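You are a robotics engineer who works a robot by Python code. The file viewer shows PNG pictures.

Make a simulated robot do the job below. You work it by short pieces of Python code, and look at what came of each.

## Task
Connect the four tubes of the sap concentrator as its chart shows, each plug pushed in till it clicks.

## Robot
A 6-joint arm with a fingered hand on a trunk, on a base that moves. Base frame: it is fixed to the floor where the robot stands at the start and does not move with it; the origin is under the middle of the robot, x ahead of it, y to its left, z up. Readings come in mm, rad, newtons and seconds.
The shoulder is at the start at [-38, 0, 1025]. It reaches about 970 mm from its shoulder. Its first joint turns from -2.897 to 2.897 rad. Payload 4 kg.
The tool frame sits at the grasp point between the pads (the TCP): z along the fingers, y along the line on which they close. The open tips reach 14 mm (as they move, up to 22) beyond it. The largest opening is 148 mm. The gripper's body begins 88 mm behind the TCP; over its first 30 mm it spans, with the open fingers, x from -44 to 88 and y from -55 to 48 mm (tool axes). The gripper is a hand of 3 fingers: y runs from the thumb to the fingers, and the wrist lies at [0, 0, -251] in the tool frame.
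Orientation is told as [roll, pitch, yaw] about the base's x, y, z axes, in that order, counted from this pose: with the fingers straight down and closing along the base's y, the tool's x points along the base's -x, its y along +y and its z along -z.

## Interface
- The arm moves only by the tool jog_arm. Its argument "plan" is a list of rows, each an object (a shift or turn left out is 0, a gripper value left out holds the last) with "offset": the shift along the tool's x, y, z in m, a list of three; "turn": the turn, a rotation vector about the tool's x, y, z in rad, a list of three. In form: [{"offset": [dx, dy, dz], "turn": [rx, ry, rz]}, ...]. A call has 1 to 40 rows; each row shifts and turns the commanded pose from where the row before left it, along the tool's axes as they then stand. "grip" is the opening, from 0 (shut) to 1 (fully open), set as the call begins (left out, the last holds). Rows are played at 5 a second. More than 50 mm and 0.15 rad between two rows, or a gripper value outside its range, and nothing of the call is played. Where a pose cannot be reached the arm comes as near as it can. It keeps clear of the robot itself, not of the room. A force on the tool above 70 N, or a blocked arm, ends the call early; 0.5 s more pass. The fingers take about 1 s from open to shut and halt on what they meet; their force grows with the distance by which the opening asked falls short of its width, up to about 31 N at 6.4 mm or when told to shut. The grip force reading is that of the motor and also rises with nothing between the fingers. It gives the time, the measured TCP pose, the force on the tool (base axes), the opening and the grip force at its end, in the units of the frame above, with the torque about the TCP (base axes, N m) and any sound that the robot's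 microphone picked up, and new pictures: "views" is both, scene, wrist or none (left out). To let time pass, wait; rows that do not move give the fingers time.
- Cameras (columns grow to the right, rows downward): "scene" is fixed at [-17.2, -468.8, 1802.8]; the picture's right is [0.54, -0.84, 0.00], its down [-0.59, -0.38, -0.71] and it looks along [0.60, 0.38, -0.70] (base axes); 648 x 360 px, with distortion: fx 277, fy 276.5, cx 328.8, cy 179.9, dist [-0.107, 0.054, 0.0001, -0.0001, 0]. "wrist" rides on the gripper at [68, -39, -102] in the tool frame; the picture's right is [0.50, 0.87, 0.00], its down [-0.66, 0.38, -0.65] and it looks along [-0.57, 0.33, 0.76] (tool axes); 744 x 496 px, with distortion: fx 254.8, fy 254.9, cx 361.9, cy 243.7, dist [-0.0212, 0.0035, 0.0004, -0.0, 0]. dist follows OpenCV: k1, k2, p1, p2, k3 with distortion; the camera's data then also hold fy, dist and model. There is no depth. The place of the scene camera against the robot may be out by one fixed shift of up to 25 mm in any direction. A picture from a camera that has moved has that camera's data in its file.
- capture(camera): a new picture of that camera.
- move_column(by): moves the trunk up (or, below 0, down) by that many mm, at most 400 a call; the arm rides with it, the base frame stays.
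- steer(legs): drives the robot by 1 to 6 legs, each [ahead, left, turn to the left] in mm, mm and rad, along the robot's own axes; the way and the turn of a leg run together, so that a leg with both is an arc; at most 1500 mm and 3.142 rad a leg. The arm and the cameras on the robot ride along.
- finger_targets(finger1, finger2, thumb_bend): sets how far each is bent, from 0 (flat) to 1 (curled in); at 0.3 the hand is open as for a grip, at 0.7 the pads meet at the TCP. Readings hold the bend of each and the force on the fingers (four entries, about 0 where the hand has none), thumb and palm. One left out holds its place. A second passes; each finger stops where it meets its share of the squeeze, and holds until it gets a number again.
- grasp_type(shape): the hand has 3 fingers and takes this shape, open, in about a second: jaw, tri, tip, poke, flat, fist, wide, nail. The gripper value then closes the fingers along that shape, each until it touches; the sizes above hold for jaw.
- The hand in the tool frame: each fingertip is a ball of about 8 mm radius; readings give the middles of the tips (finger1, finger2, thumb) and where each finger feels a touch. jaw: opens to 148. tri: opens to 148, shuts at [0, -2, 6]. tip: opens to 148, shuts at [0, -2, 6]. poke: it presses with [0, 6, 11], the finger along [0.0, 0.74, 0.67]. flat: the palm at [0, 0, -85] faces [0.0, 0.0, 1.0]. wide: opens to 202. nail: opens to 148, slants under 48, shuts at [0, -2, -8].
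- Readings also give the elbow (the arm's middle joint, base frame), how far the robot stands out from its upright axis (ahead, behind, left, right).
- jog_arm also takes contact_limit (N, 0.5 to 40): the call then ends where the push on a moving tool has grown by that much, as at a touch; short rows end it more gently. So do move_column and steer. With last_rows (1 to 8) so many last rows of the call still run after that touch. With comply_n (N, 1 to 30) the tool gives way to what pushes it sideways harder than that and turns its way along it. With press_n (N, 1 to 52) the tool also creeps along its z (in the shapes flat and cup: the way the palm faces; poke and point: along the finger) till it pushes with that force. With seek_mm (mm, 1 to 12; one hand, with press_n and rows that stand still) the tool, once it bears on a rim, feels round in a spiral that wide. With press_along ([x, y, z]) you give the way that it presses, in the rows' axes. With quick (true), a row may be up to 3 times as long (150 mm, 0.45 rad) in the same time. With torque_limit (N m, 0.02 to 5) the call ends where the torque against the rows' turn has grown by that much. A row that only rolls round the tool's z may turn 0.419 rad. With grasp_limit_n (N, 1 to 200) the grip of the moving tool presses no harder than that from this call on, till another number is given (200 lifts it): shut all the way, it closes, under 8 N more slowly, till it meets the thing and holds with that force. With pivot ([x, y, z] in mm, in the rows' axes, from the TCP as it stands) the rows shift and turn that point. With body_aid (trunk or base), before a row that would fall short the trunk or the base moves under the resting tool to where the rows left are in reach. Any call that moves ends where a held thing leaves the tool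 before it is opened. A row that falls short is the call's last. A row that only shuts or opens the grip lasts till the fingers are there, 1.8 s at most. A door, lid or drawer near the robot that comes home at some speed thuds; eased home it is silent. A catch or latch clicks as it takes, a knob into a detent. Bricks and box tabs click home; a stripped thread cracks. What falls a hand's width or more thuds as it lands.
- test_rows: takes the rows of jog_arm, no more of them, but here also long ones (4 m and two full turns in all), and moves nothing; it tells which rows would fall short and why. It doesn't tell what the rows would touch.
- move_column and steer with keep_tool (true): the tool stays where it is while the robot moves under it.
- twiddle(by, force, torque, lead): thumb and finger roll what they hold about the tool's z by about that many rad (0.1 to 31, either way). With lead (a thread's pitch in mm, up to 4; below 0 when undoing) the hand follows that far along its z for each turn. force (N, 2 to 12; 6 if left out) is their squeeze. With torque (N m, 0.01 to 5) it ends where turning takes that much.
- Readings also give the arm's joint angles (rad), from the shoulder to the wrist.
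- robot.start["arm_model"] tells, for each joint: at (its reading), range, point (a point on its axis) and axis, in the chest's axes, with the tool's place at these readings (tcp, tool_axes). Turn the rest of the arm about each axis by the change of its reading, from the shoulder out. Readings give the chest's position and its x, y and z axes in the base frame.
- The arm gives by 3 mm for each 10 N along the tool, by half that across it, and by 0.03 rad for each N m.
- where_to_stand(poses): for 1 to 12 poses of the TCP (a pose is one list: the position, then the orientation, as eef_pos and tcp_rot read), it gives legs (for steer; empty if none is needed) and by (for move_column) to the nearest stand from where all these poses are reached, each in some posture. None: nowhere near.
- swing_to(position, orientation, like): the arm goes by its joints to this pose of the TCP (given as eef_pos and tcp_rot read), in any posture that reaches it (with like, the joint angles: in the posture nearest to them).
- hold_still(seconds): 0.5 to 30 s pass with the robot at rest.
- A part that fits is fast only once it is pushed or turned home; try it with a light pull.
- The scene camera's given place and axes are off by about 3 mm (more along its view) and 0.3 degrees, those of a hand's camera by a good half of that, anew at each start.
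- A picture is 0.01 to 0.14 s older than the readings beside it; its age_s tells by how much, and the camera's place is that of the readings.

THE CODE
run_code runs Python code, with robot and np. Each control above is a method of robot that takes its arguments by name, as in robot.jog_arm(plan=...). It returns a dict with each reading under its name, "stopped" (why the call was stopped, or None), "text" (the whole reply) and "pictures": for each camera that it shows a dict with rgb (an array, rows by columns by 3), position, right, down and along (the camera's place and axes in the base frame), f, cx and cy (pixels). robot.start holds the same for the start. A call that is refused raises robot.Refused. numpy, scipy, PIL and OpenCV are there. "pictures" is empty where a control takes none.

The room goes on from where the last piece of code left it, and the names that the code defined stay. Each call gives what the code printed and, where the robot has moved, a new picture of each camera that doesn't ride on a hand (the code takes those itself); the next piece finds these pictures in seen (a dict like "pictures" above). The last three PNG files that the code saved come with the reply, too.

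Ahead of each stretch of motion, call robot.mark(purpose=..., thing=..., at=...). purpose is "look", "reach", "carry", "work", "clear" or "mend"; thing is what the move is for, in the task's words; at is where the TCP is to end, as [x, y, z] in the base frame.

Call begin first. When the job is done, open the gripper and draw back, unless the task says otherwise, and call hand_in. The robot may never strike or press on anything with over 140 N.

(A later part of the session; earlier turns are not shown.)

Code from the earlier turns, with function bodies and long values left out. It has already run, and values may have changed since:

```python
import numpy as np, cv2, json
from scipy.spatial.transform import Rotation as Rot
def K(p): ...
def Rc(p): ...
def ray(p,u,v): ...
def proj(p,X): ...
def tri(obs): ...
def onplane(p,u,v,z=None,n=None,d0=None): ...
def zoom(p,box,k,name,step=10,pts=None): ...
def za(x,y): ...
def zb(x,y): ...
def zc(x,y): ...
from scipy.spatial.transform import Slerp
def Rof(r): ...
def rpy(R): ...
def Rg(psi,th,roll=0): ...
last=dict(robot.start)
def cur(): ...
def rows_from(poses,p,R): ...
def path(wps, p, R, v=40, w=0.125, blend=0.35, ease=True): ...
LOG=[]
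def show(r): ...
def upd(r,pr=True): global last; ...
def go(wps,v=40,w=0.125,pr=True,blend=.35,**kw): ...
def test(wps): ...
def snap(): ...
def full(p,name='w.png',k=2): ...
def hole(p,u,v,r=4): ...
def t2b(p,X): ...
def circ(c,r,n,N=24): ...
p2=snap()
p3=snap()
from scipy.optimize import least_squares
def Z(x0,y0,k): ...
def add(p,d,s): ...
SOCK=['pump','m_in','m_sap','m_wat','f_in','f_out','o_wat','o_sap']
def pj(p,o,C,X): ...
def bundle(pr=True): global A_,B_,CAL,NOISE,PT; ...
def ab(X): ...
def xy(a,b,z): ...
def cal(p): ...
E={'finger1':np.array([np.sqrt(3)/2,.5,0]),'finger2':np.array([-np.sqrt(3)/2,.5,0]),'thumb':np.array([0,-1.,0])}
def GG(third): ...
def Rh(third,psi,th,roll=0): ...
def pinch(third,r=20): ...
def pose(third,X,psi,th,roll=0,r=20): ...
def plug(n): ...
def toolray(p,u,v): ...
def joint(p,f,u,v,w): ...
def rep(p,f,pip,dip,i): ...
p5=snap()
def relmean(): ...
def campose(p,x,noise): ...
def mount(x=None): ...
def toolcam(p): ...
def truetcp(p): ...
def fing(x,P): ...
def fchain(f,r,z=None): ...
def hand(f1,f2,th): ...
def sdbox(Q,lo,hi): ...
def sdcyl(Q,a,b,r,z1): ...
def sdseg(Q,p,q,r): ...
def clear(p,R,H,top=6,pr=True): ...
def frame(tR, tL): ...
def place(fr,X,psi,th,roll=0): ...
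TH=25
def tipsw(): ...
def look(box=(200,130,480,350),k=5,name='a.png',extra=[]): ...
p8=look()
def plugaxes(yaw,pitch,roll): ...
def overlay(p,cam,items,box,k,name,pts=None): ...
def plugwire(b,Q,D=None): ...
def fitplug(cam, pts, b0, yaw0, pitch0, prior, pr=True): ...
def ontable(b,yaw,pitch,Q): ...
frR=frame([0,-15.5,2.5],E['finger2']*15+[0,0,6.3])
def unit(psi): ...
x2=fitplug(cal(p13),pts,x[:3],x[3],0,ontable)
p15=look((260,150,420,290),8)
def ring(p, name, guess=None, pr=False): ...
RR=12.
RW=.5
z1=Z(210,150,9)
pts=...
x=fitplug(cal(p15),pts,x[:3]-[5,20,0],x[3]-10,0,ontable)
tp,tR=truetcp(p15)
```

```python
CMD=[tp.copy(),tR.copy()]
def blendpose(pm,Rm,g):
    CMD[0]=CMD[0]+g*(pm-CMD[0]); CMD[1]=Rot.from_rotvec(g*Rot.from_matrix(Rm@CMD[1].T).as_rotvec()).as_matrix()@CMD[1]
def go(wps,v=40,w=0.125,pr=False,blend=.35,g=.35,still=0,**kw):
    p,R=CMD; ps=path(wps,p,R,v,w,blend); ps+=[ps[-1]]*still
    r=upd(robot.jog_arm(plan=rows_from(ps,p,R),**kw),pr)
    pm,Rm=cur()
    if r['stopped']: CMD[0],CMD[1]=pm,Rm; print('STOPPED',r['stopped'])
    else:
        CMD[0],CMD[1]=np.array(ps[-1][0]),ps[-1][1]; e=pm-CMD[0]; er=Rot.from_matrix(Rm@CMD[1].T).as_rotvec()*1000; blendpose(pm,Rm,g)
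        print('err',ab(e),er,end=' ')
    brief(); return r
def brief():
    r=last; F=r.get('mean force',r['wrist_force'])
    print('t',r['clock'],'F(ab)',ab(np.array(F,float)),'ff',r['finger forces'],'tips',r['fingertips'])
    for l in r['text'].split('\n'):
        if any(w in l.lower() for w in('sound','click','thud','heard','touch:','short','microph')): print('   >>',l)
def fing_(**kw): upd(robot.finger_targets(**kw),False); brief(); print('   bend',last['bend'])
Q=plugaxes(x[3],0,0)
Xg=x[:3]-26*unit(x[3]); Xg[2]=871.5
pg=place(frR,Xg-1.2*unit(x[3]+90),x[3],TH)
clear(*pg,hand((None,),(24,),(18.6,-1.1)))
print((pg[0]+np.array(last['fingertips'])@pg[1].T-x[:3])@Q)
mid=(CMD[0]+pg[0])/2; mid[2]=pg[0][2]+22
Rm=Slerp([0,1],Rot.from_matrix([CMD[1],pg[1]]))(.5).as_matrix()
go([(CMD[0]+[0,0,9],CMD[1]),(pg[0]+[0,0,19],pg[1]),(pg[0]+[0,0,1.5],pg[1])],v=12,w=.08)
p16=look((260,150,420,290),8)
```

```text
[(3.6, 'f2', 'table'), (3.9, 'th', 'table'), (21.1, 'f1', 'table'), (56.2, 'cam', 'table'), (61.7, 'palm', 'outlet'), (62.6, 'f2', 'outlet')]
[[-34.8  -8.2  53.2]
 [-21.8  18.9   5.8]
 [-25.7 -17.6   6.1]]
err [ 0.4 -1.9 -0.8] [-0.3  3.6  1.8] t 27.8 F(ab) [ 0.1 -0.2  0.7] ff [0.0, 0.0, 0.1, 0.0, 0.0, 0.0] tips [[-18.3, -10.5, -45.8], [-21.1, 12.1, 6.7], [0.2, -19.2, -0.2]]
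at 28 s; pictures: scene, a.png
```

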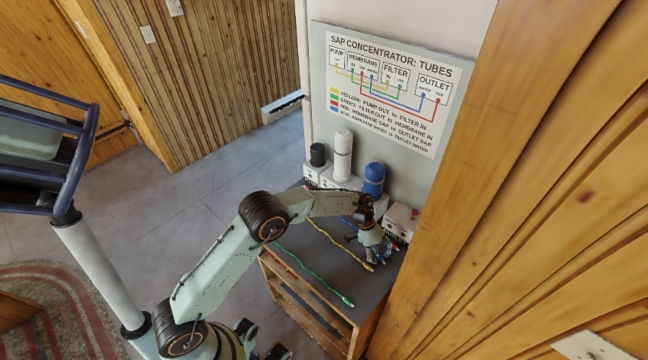

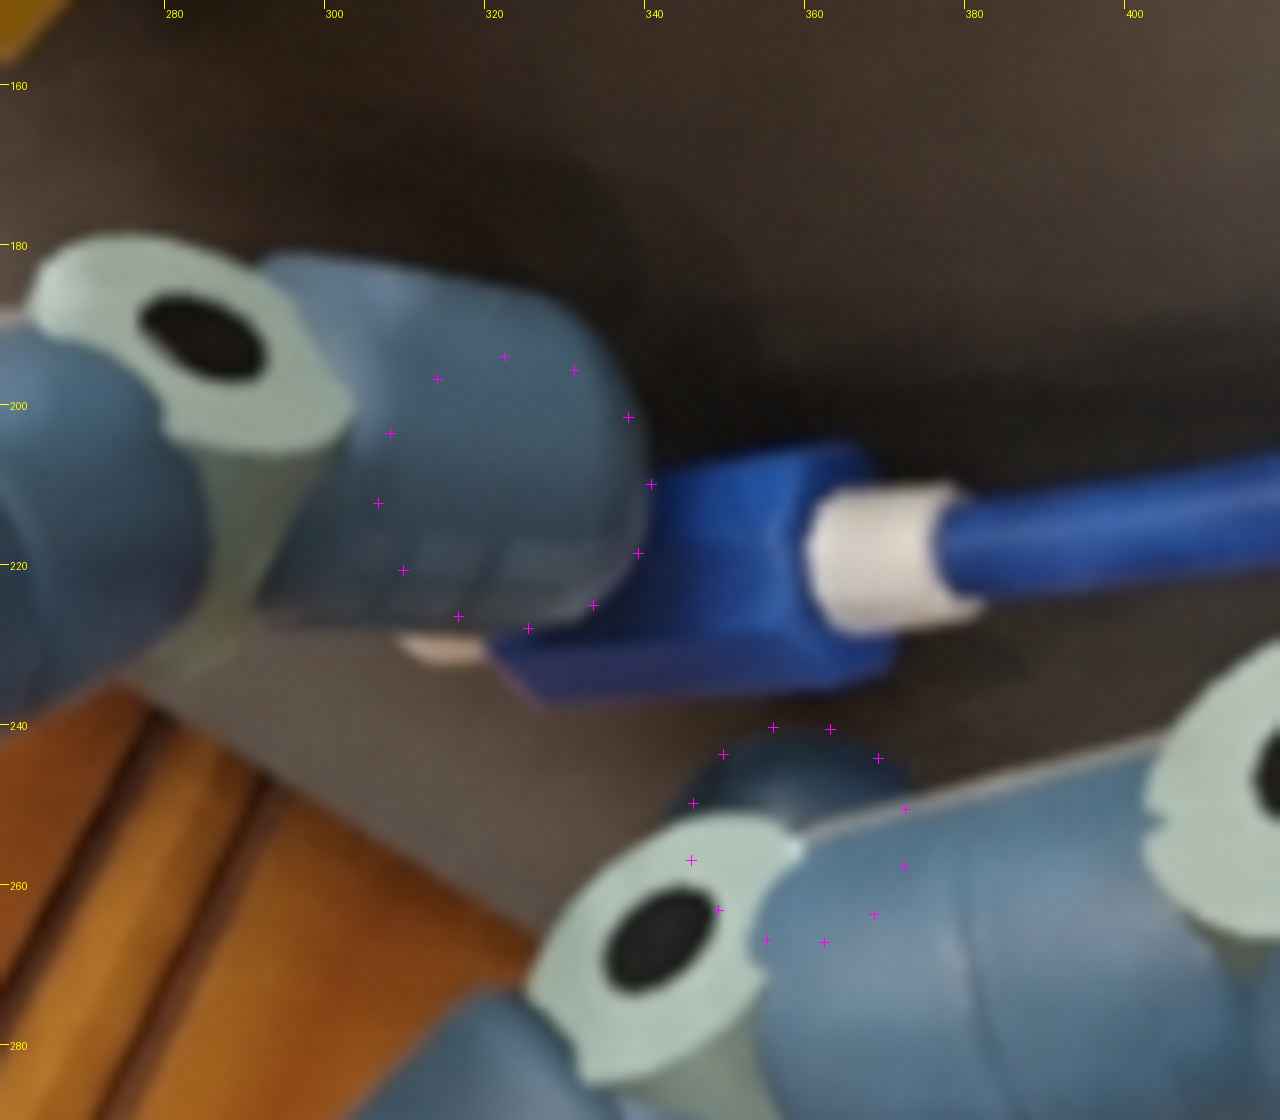

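```python
def locate(p,names,extra={},pr=True):
    obs=[(n,ring(p,n),.3) for n in names]+[(n,uv,.7) for n,uv in extra.items()]
    def res(nz):
        o,C=campose(p,CAL,nz); return np.r_[((pj(p,o,C,np.array([PT[n] for n,_,_ in obs]))-np.array([uv for _,uv,_ in obs]))/np.array([s for _,_,s in obs])[:,None]).ravel(),nz/[.7,.7,.7,.0015,.0015,.0015]]
    s=least_squares(res,np.zeros(6),x_scale=[1,1,1,.002,.002,.002])
    NOISE[:]=[e for e in NOISE if e[0] is not p]+[(p,s.x)]
    if pr: print('loc',ab(s.x[:3]),s.x[3:]*1000,'res',s.fun[:-6])
full(p16)
print(proj(cal(p16),[PT[n] for n in SOCK[-3:]])*2)
locate(p16,['o_wat','f_out'])
z1=Z(260,150,8)
pts=dict(ball=[z1(398,640),z1(420,658)],stem=[z1(460,664)],body=[z1(680,468),z1(830,441),z1(560,709),z1(820,692)],col=[z1(900,485),z1(900,631)],colfront=[z1(807,550),z1(826,615)],bodyfront=[z1(492,655)])
x2=fitplug(cal(p16),pts,x[:3],x[3],0,ontable); print(ab(x2[:3]),ab(x[:3]))
tp,tR=truetcp(p16); print(tp,cur()[0],CMD[0])
Q=plugaxes(x2[3],0,0); print((tp+np.array(last['fingertips'])@tR.T-x2[:3])@Q)
print((tp+np.array([[0,-16,.4],E['finger2']*14+[0,0,5.5]])@tR.T-x2[:3])@Q)
```

```text
[[2148.6 1089. ]
 [1035.6  796.9]
 [ 850.2  753. ]]
Traceback (most recent call last):
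  File "code40", line 11, in <module>
    locate(p16,['o_wat','f_out'])
    ~~~~~~^^^^^^^^^^^^^^^^^^^^^^^
  File "code40", line 3, in locate
    obs=[(n,ring(p,n),.3) for n in names]+[(n,uv,.7) for n,uv in extra.items()]
            ~~~~^^^^^
  File "code37", line 16, in ring
    s=least_squares(lambda v:np.r_[np.linalg.norm(Pp-v[:2],axis=1)-v[2],(v[2]-RR)*RW],[0,0,RR],loss='cauchy',f_scale=.2)
  File "code37", line 16, in <lambda>
    s=least_squares(lambda v:np.r_[np.linalg.norm(Pp-v[:2],axis=1)-v[2],(v[2]-RR)*RW],[0,0,RR],loss='cauchy',f_scale=.2)
                                                  ~~^~~~~~
ValueError: operands could not be broadcast together with shapes (0,) (2,)
at 28 s; pictures: w.png
```

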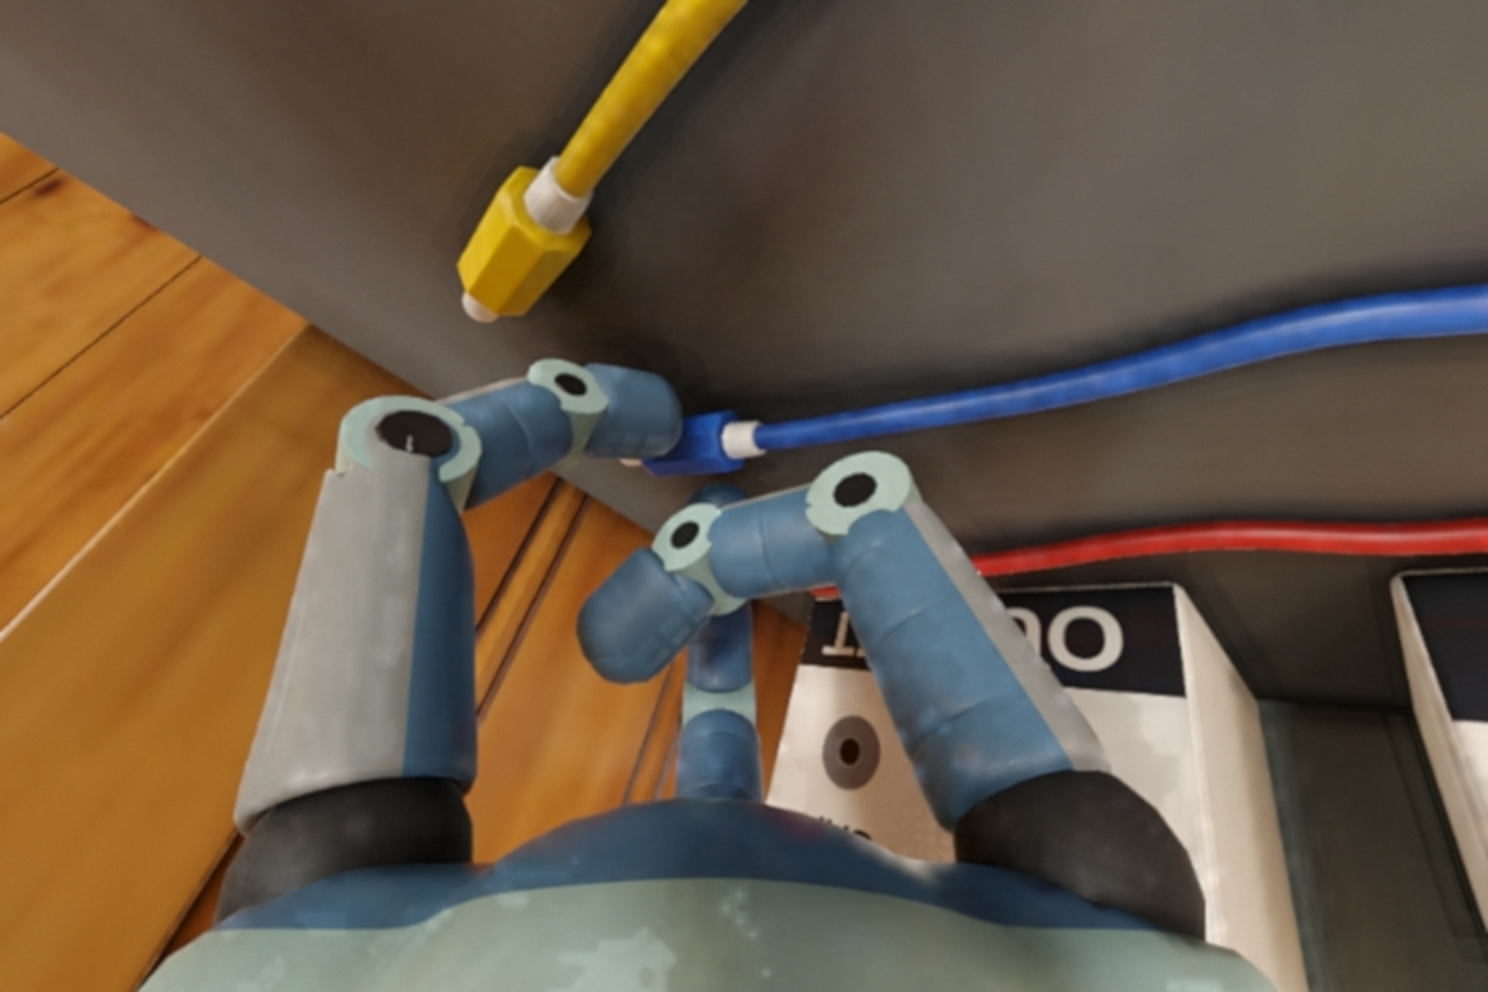

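```python
locate(p16,['o_sap'])
pts=dict(ball=[z1(398,640),z1(420,658)],stem=[z1(460,664)],body=[z1(680,468),z1(830,441),z1(560,709),z1(820,692)],col=[z1(900,485),z1(900,631)],colfront=[z1(807,550),z1(826,615)],bodyfront=[z1(492,655)]) if False else None
z1=Z(260,150,8)
pts=dict(ball=[z1(398,640),z1(420,658)],stem=[z1(460,664)],body=[z1(680,468),z1(830,441),z1(560,709),z1(820,692)],col=[z1(900,485),z1(900,631)],colfront=[z1(807,550),z1(826,615)],bodyfront=[z1(492,655)])
x2=fitplug(cal(p16),pts,x[:3],x[3],0,ontable); print(ab(x2[:3]),ab(x[:3]))
tp,tR=truetcp(p16); print(tp,cur()[0],CMD[0])
Q=plugaxes(x2[3],0,0); print((tp+np.array(last['fingertips'])@tR.T-x2[:3])@Q)
print((tp+np.array([[0,-16,.4],E['finger2']*14+[0,0,5.5]])@tR.T-x2[:3])@Q)
```

```text
loc [0.3 0.3 0.5] [-0.3 -0.4  0.4] res [0.1 0.2]
fit [ 505.1 -367.2  868.9 -114.9   -0.8] res [ 0.  -0.2 -0.3  0.   0.2  0.4  0.4 -0.1 -0.   0.3  0.2 -0.5] prior [-0.4 -1.6] sd [0.3 0.6 0.3 0.6 0.4]
[ 557.9 -280.4  868.9] [ 557.3 -280.   869. ]
[ 519.4 -336.1  873.9] [ 518.7 -336.8  873. ] [ 518.7 -335.6  873.5]
[[-34.5  -6.6  55. ]
 [-20.9  21.2   6.9]
 [-25.3 -17.    7. ]]
[[-26.4 -14.    6.3]
 [-25.9  12.4   4.6]]
at 28 s; pictures: none, as the robot has not moved
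```

```python
go([(CMD[0]+Q@np.array([-.3,-.5,-2.1]),CMD[1])],v=3)
fing_(finger2=0.70,thumb_bend=0.695)
p17=look((260,150,420,290),8)
```

```text
err [ 1.1 -0.5 -0.5] [-0.2  2.3  3.2] t 28.4 F(ab) [-0.3 -0.2  1. ] ff [0.0, 0.0, 0.0, 0.0, 0.0, 0.0] tips [[-18.3, -10.5, -45.8], [-21.1, 12.1, 6.7], [0.2, -19.2, -0.2]]
t 29.6 F(ab) [-0.2 -0.2  2.1] ff [0.0, 3.3, 0.0, 0.0, 4.4, 0.0] tips [[-18.3, -10.5, -45.8], [-14.7, 2.3, 10.6], [0.0, 8.3, -10.2]]
   >> touch: [-, [-9.2, 1.6, 8.4], [-0.8, 5.9, -3.3]]
   bend [1.0, 0.65, 0.77]
at 30 s; pictures: scene, a.png
```

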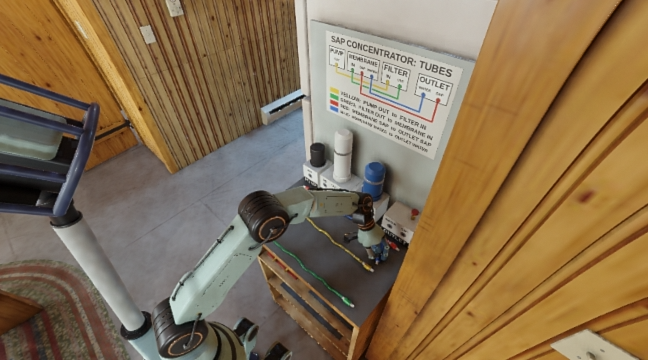

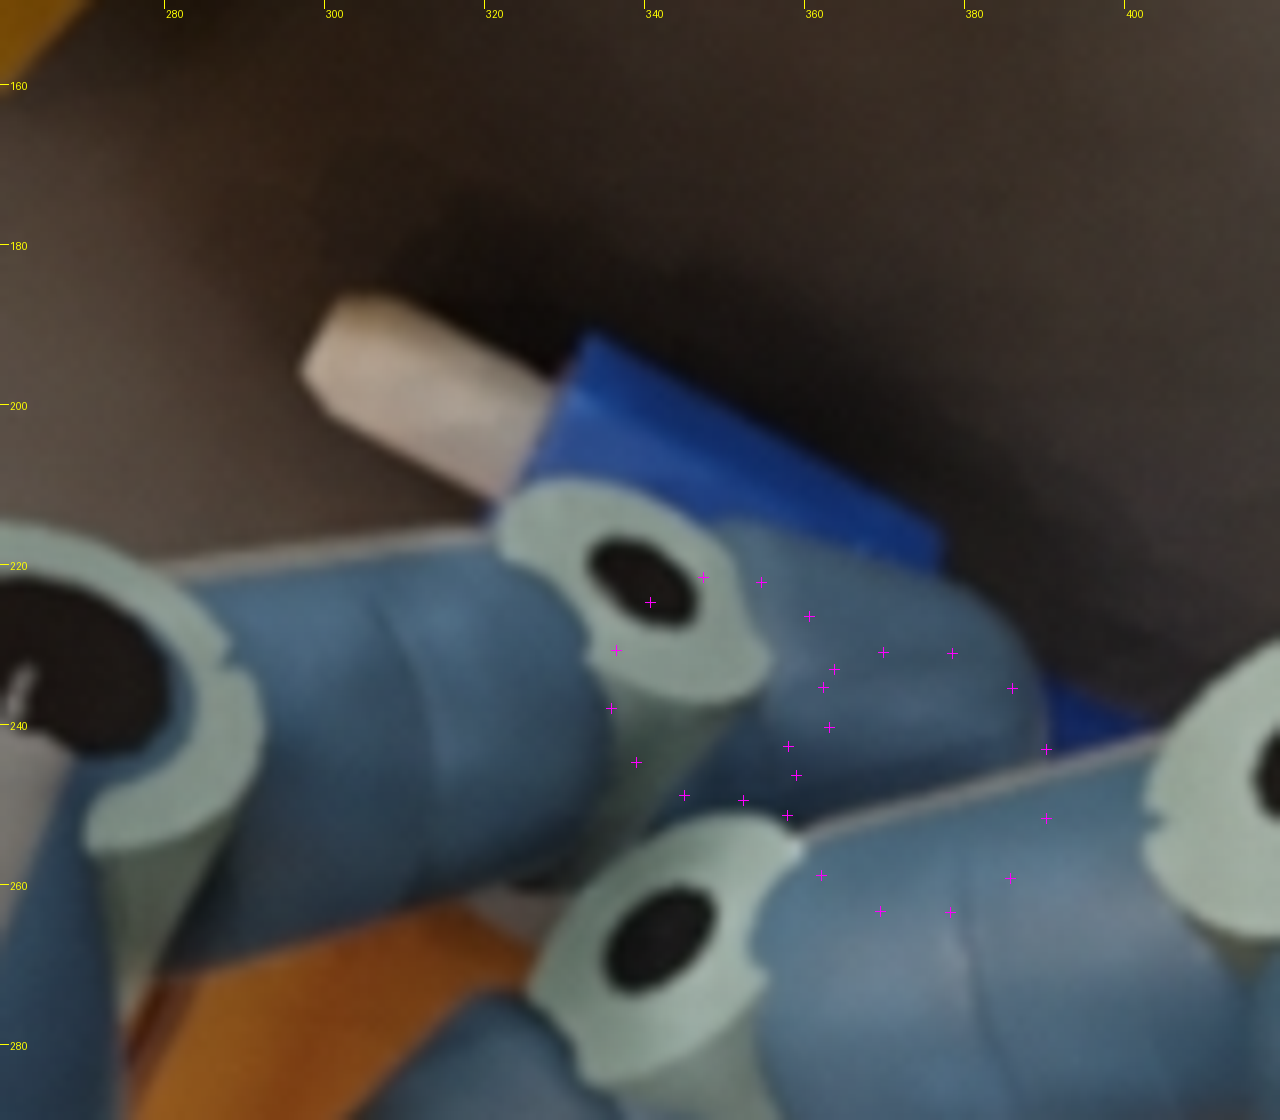

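```python
fing_(finger2=0.60,thumb_bend=0.53)
Rnew=Rh('thumb',-125,14)
go([(CMD[0]+[0,0,25],CMD[1]),(CMD[0]+[-15,10,62],Slerp([0,1],Rot.from_matrix([CMD[1],Rnew]))(.35).as_matrix())],v=30)
fing_(finger1=0.61)
p18=snap(); full(p18)
```

```text
t 30.6 F(ab) [ 0.3 -0.2  1.4] ff [0.1, 0.0, 0.1, 0.0, 0.0, 0.0] tips [[-18.3, -10.5, -45.8], [-22.5, 12.7, 5.6], [0.2, -28.3, -1.1]]
   bend [1.0, 0.6, 0.56]
err [-0.7 -0.1 -0.4] [ 1.4 -2.4 -1.7] t 32.7 F(ab) [-0.   0.8  0.8] ff [0.0, 0.0, 0.0, 0.0, 0.0, 0.1] tips [[-18.3, -10.5, -45.8], [-22.5, 12.7, 5.6], [0.3, -31.2, 0.3]]
t 34.0 F(ab) [-0.  -0.1 -0.1] ff [0.0, 0.0, 0.0, 0.0, 0.0, 0.0] tips [[11.8, 7.4, -3.1], [-22.5, 12.7, 5.6], [-0.3, -30.4, -0.2]]
   bend [0.71, 0.6, 0.55]
at 34 s; pictures: scene, w.png
```

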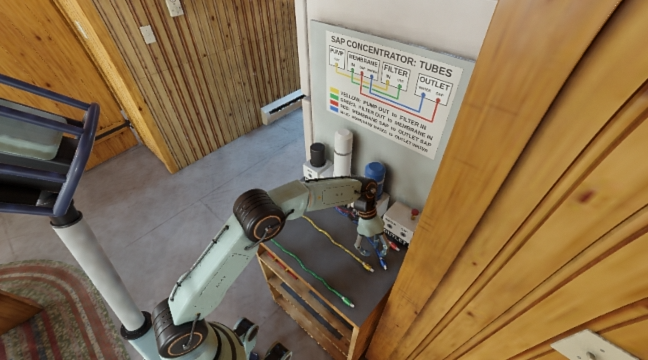

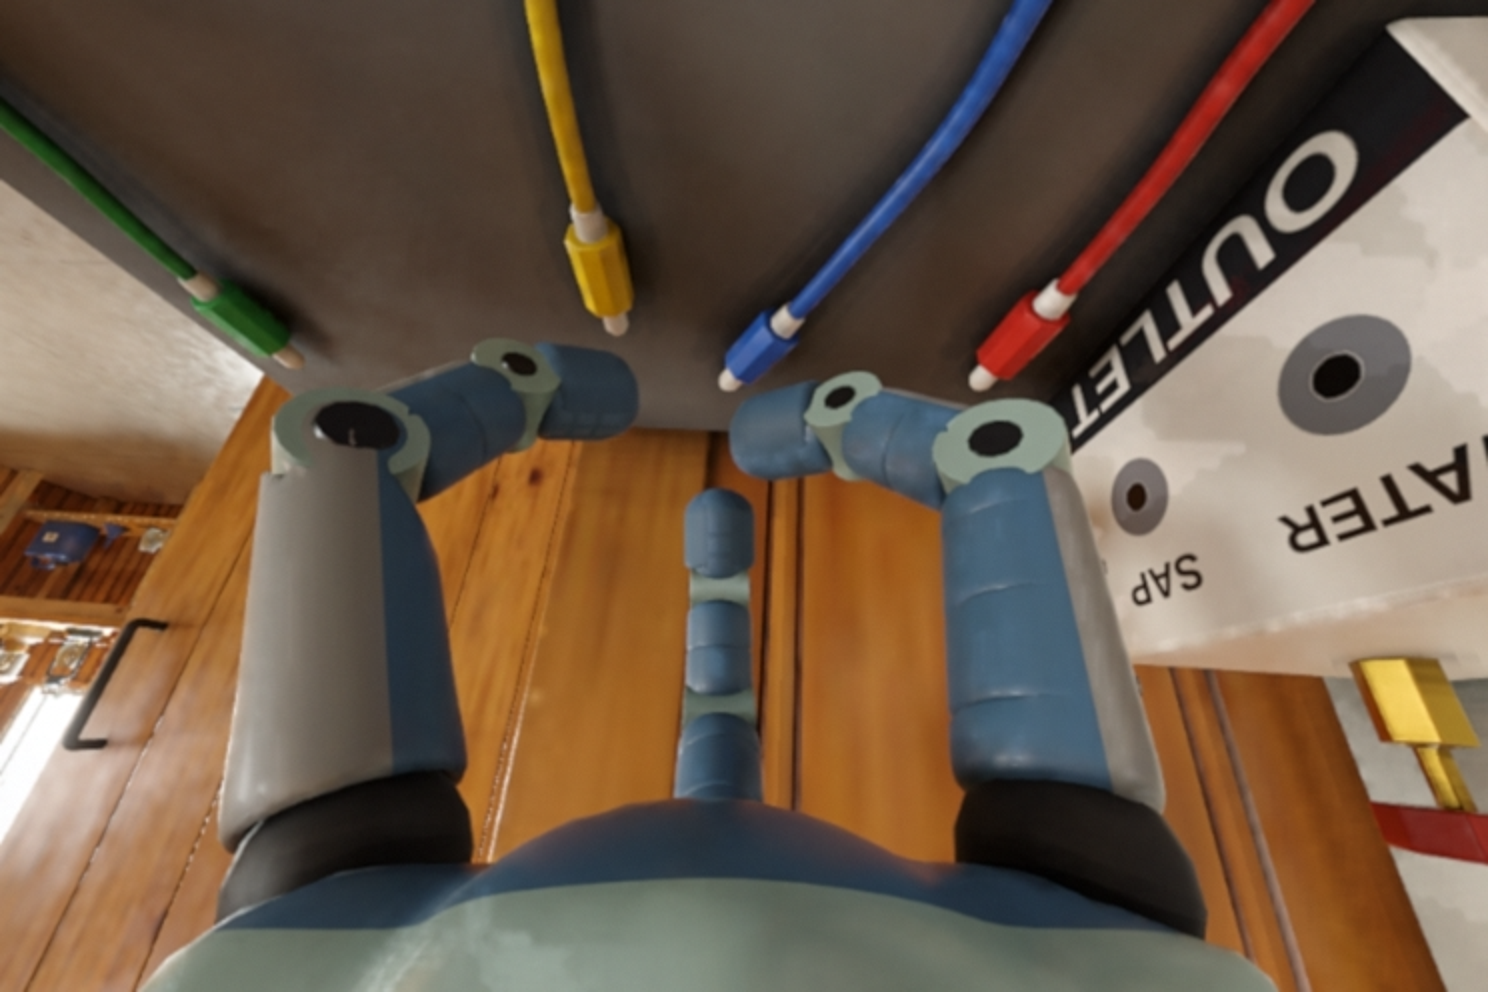

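```python
locate(p18,['o_wat','o_sap'])
zoom(p18,(270,90,420,210),9,'a.png',pts=proj(cal(p18),[PT['yR_ball'],PT['yR_col']]))
zoom(p18,(470,120,560,205),10,'b.png',pts=proj(cal(p18),[PT['rR_ball'],PT['rR_col']]))
zoom(p18,(80,125,165,195),10,'c.png',pts=proj(cal(p18),[PT['gR_ball'],PT['gR_col']]))
```

```text
loc [-0.1 -0.1  0.3] [-0.4 -0.  -0.1] res [-0.  -0.2 -0.   0.4]
at 34 s; pictures: a.png, b.png, c.png
```

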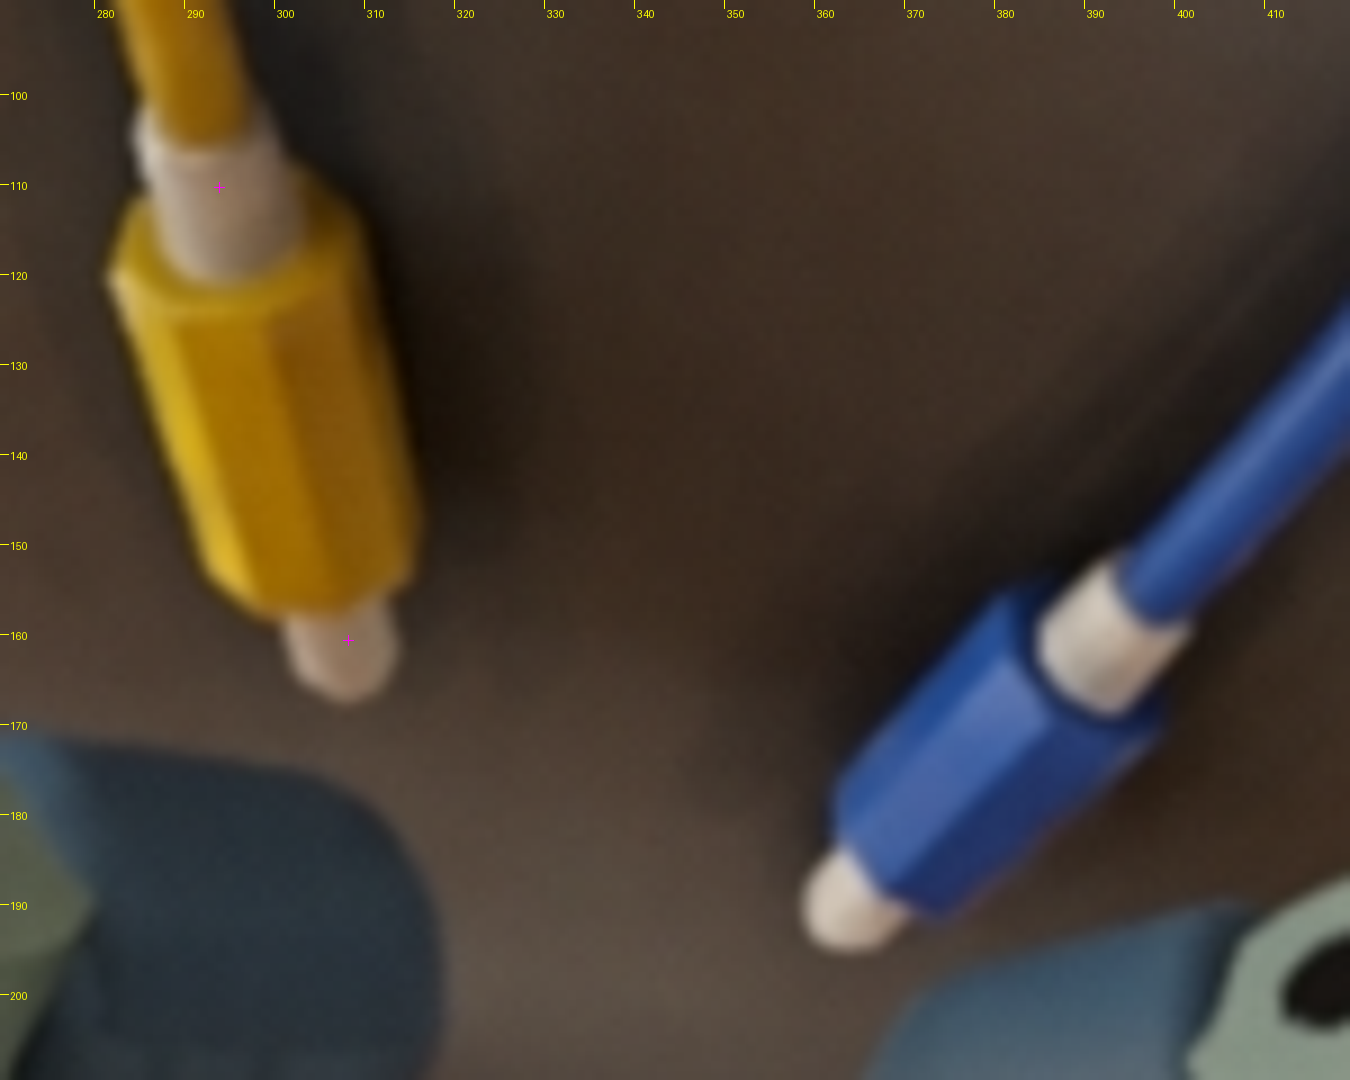

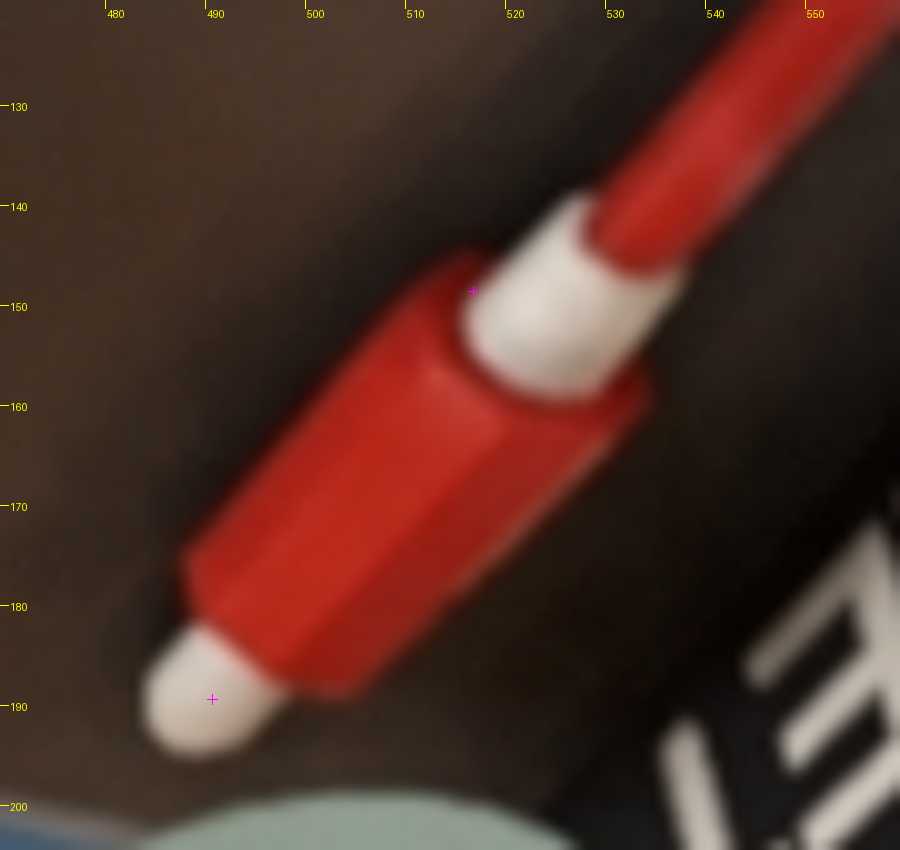

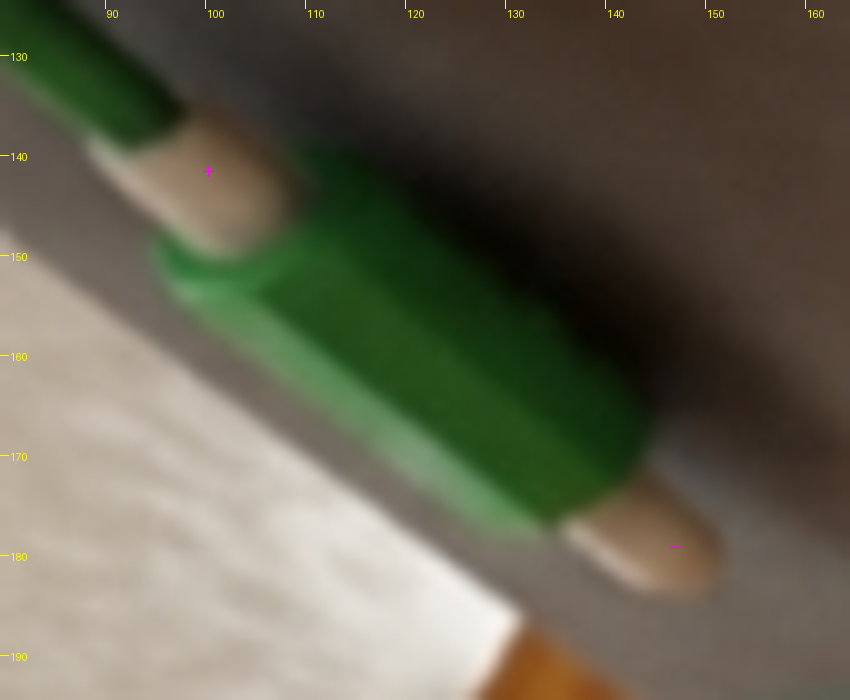

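```python
z1=Z(270,90,9)
pts=dict(ball=[z1(803,905),z1(820,943),z1(855,953),z1(820,862)],body=[z1(860,752),z1(980,615),z1(975,895),z1(1130,762)],col=[z1(1075,592),z1(1160,672)],colfront=[z1(1040,640),z1(1100,714)],bodyfront=[z1(862,872)])
xb=fitplug(cal(p18),pts,x[:3],-125,0,ontable); print(ab(xb[:3]))
z1=Z(470,120,10)
pts=dict(ball=[z1(142,705),z1(160,745),z1(205,757),z1(165,652)],body=[z1(215,512),z1(400,296),z1(400,660),z1(610,452)],col=[z1(520,245),z1(650,335)],colfront=[z1(465,325),z1(540,398)],bodyfront=[z1(240,650)])
xr=fitplug(cal(p18),pts,PT['rR_ball'],-100,0,ontable); print(ab(xr[:3]))
frF=frame(E['finger2']*15+[0,0,6],E['finger1']*15+[0,0,6]); print(frF)
for th in(12,16,20,25):
  for dy in (0,10):
    pg=place(frF,xb[:3]-29*unit(xb[3])+[0,0,2],xb[3]+dy,th); print(th,dy,end=' ');clear(*pg,hand((22,),(22,),(None,)),5)
  pi=place(frF,PT['f_out']-19*A_,np.degrees(CAL['psi']),th); clear(*pi,hand((15,),(15,),(None,)),5)
```

```text
fit [ 489.3 -378.   869.  -131.3   -0.5] res [-0.2  0.2  0.2 -0.2  0.5  0.7 -0.3  0.3 -0.4 -0.   0.1  0.5 -0.8] prior [-0.1 -1. ] sd [0.2 0.4 0.3 0.4 0.4]
[ 544.1 -293.6  869. ]
fit [ 584.1 -386.9  869.1 -108.2   -0.4] res [ 0.   0.3  0.2  0.   0.7  0.5  0.5  0.4  0.   0.2  0.3  0.5 -1.2] prior [ 0.3 -0.9] sd [0.2 0.4 0.3 0.4 0.4]
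[ 639.1 -287.   869.1]
(array([0. , 7.5, 6. ]), array([[-0.,  1.,  0.],
       [ 1.,  0.,  0.],
       [ 0.,  0., -1.]]))
12 0 [(-0.6, 'cam', 'outlet'), (0.6, 'f1', 'table'), (0.6, 'f2', 'table'), (31.2, 'th', 'table'), (44.9, 'cam', 'valve')]
12 10 [(0.6, 'f1', 'table'), (0.6, 'f2', 'table'), (5.0, 'cam', 'outlet'), (31.2, 'th', 'table'), (56.5, 'cam', 'valve')]
[(0.5, 'f1', 'filt'), (1.6, 'f2', 'filt'), (12.0, 'f1', 'fcyl'), (13.0, 'palm', 'fcyl'), (17.1, 'f2', 'outlet')]
16 0 [(-3.7, 'cam', 'outlet'), (0.8, 'f1', 'table'), (0.8, 'f2', 'table'), (26.0, 'th', 'table'), (45.0, 'cam', 'valve')]
16 10 [(0.8, 'f1', 'table'), (0.8, 'f2', 'table'), (1.8, 'cam', 'outlet'), (26.0, 'th', 'table'), (54.5, 'palm', 'outlet')]
[(2.9, 'f1', 'filt'), (2.9, 'f2', 'filt'), (13.3, 'f1', 'fcyl'), (18.7, 'f2', 'outlet'), (20.1, 'palm', 'fcyl')]
20 0 [(-9.0, 'cam', 'outlet'), (1.1, 'f1', 'table'), (1.1, 'f2', 'table'), (20.6, 'th', 'table'), (43.3, 'palm', 'outlet')]
20 10 [(-1.5, 'cam', 'outlet'), (1.1, 'f1', 'table'), (1.1, 'f2', 'table'), (20.6, 'th', 'table'), (50.9, 'palm', 'outlet')]
[(3.9, 'f1', 'filt'), (3.9, 'f2', 'filt'), (14.3, 'f1', 'fcyl'), (20.5, 'f2', 'outlet'), (27.2, 'palm', 'fcyl')]
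25 0 [(-13.8, 'cam', 'outlet'), (1.3, 'f1', 'table'), (1.3, 'f2', 'table'), (13.7, 'th', 'table'), (37.8, 'palm', 'outlet')]
25 10 [(-4.3, 'cam', 'outlet'), (1.3, 'f1', 'table'), (1.3, 'f2', 'table'), (13.7, 'th', 'table'), (46.8, 'palm', 'outlet')]
[(5.2, 'f1', 'filt'), (5.2, 'f2', 'filt'), (15.6, 'f1', 'fcyl'), (23.0, 'f2', 'outlet'), (30.5, 'f2', 'fcyl')]
at 34 s; pictures: none, as the robot has not moved
```

```python
fing_(thumb_bend=1.0)
TH=19
Xg=xb[:3]-27*unit(xb[3]); Xg[2]=871.
pg=place(frF,Xg,xb[3]+16,TH); clear(*pg,hand((24,),(24,),(None,)),5)
go([(pg[0]+[0,0,24]-4*A_,pg[1])],v=30,w=.13)
p19=snap(); full(p19)
```

```text
t 35.3 F(ab) [ 0.1  0.1 -0.1] ff [0.0, 0.0, 0.1, 0.0, 0.0, 0.1] tips [[20.9, 13.2, 6.4], [-22.5, 12.7, 5.6], [-0.1, 27.5, -37.7]]
   bend [0.61, 0.6, 1.0]
[(1.4, 'f1', 'table'), (1.4, 'f2', 'table'), (6.7, 'cam', 'outlet'), (22.0, 'th', 'table'), (52.5, 'cam', 'filt')]
err [0.3 0.4 0.4] [ 1.4  1.5 -3.6] t 38.2 F(ab) [-0.   0.2  0.2] ff [0.1, 0.0, 0.1, 0.0, 0.0, 0.0] tips [[20.9, 13.2, 6.4], [-22.5, 12.7, 5.6], [0.3, 28.9, -37.6]]
at 38 s; pictures: scene, w.png
```

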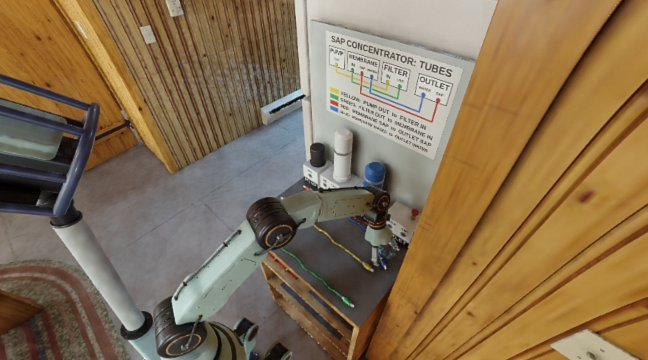

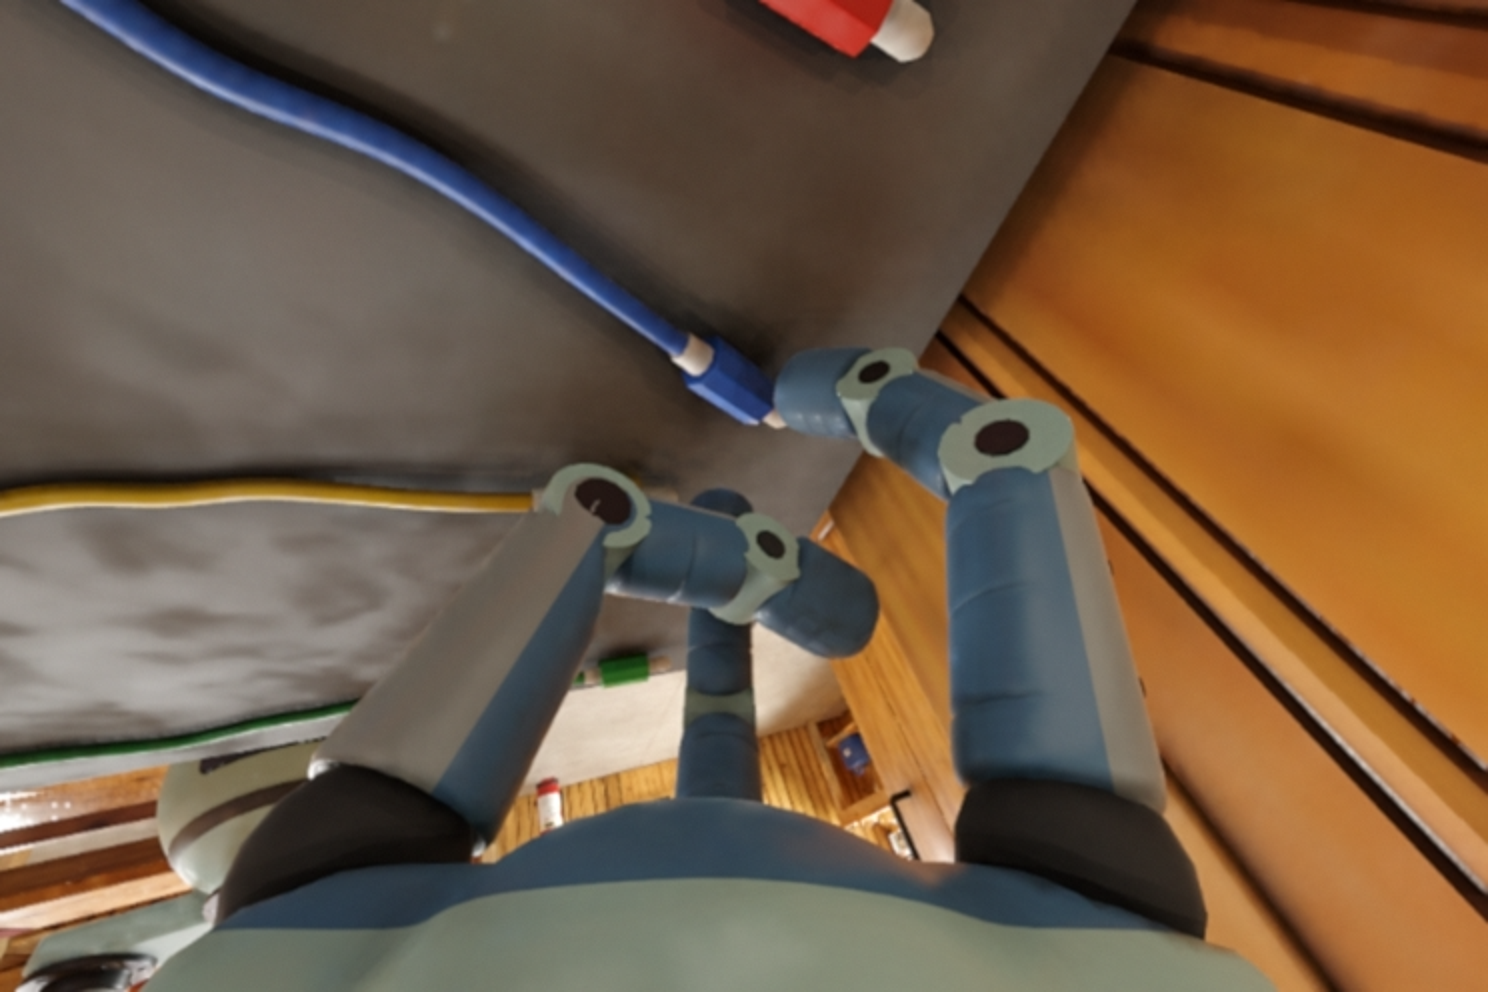

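```python
_f=fchain
def fchain(f,r,z=None):
    if f=='thumb' and r is None:
        J=[(40,-92),(25,-40),(-7,-30),(-29,-37.6)];S=[];rad=[14,11.5,10,9.5]
        for i in range(3):
            for s in np.linspace(0,1,6):
                a=np.array(J[i])*(1-s)+np.array(J[i+1])*s; S.append((*(E[f]*a[0]+[0,0,a[1]]),rad[i]*(1-s)+rad[i+1]*s))
        return np.array(S)
    return _f(f,r,z)
overlay(p19,cal(p19),[(xb[:3],plugaxes(xb[3],0,0))],(320,150,420,230),10,'b.png')
Q=plugaxes(xb[3],0,0)
go([(pg[0]+[0,0,12],pg[1]),(pg[0]+[0,0,1.2],pg[1])],v=9)
p20=look((300,160,440,280),9)
tp,tR=truetcp(p20); print((tp+np.array(last['fingertips'])@tR.T-xb[:3])@Q)
overlay(p20,cal(p20),[(xb[:3],plugaxes(xb[3],0,0))],(310,170,420,260),11,'c.png')
```

```text
err [ 0.8 -0.2  0.1] [ 1.4  1.5 -2.6] t 39.5 F(ab) [ 0.8 -0.4 -0.3] ff [0.1, 0.0, 0.0, 0.0, 0.0, 0.0] tips [[20.9, 13.2, 6.4], [-22.5, 12.7, 5.6], [0.3, 28.9, -37.6]]
[[-26.2  21.2   4.8]
 [-15.1 -20.7   5.5]
 [-20.1   1.6  51.5]]
at 39 s; pictures: scene, b.png, a.png, c.png
```

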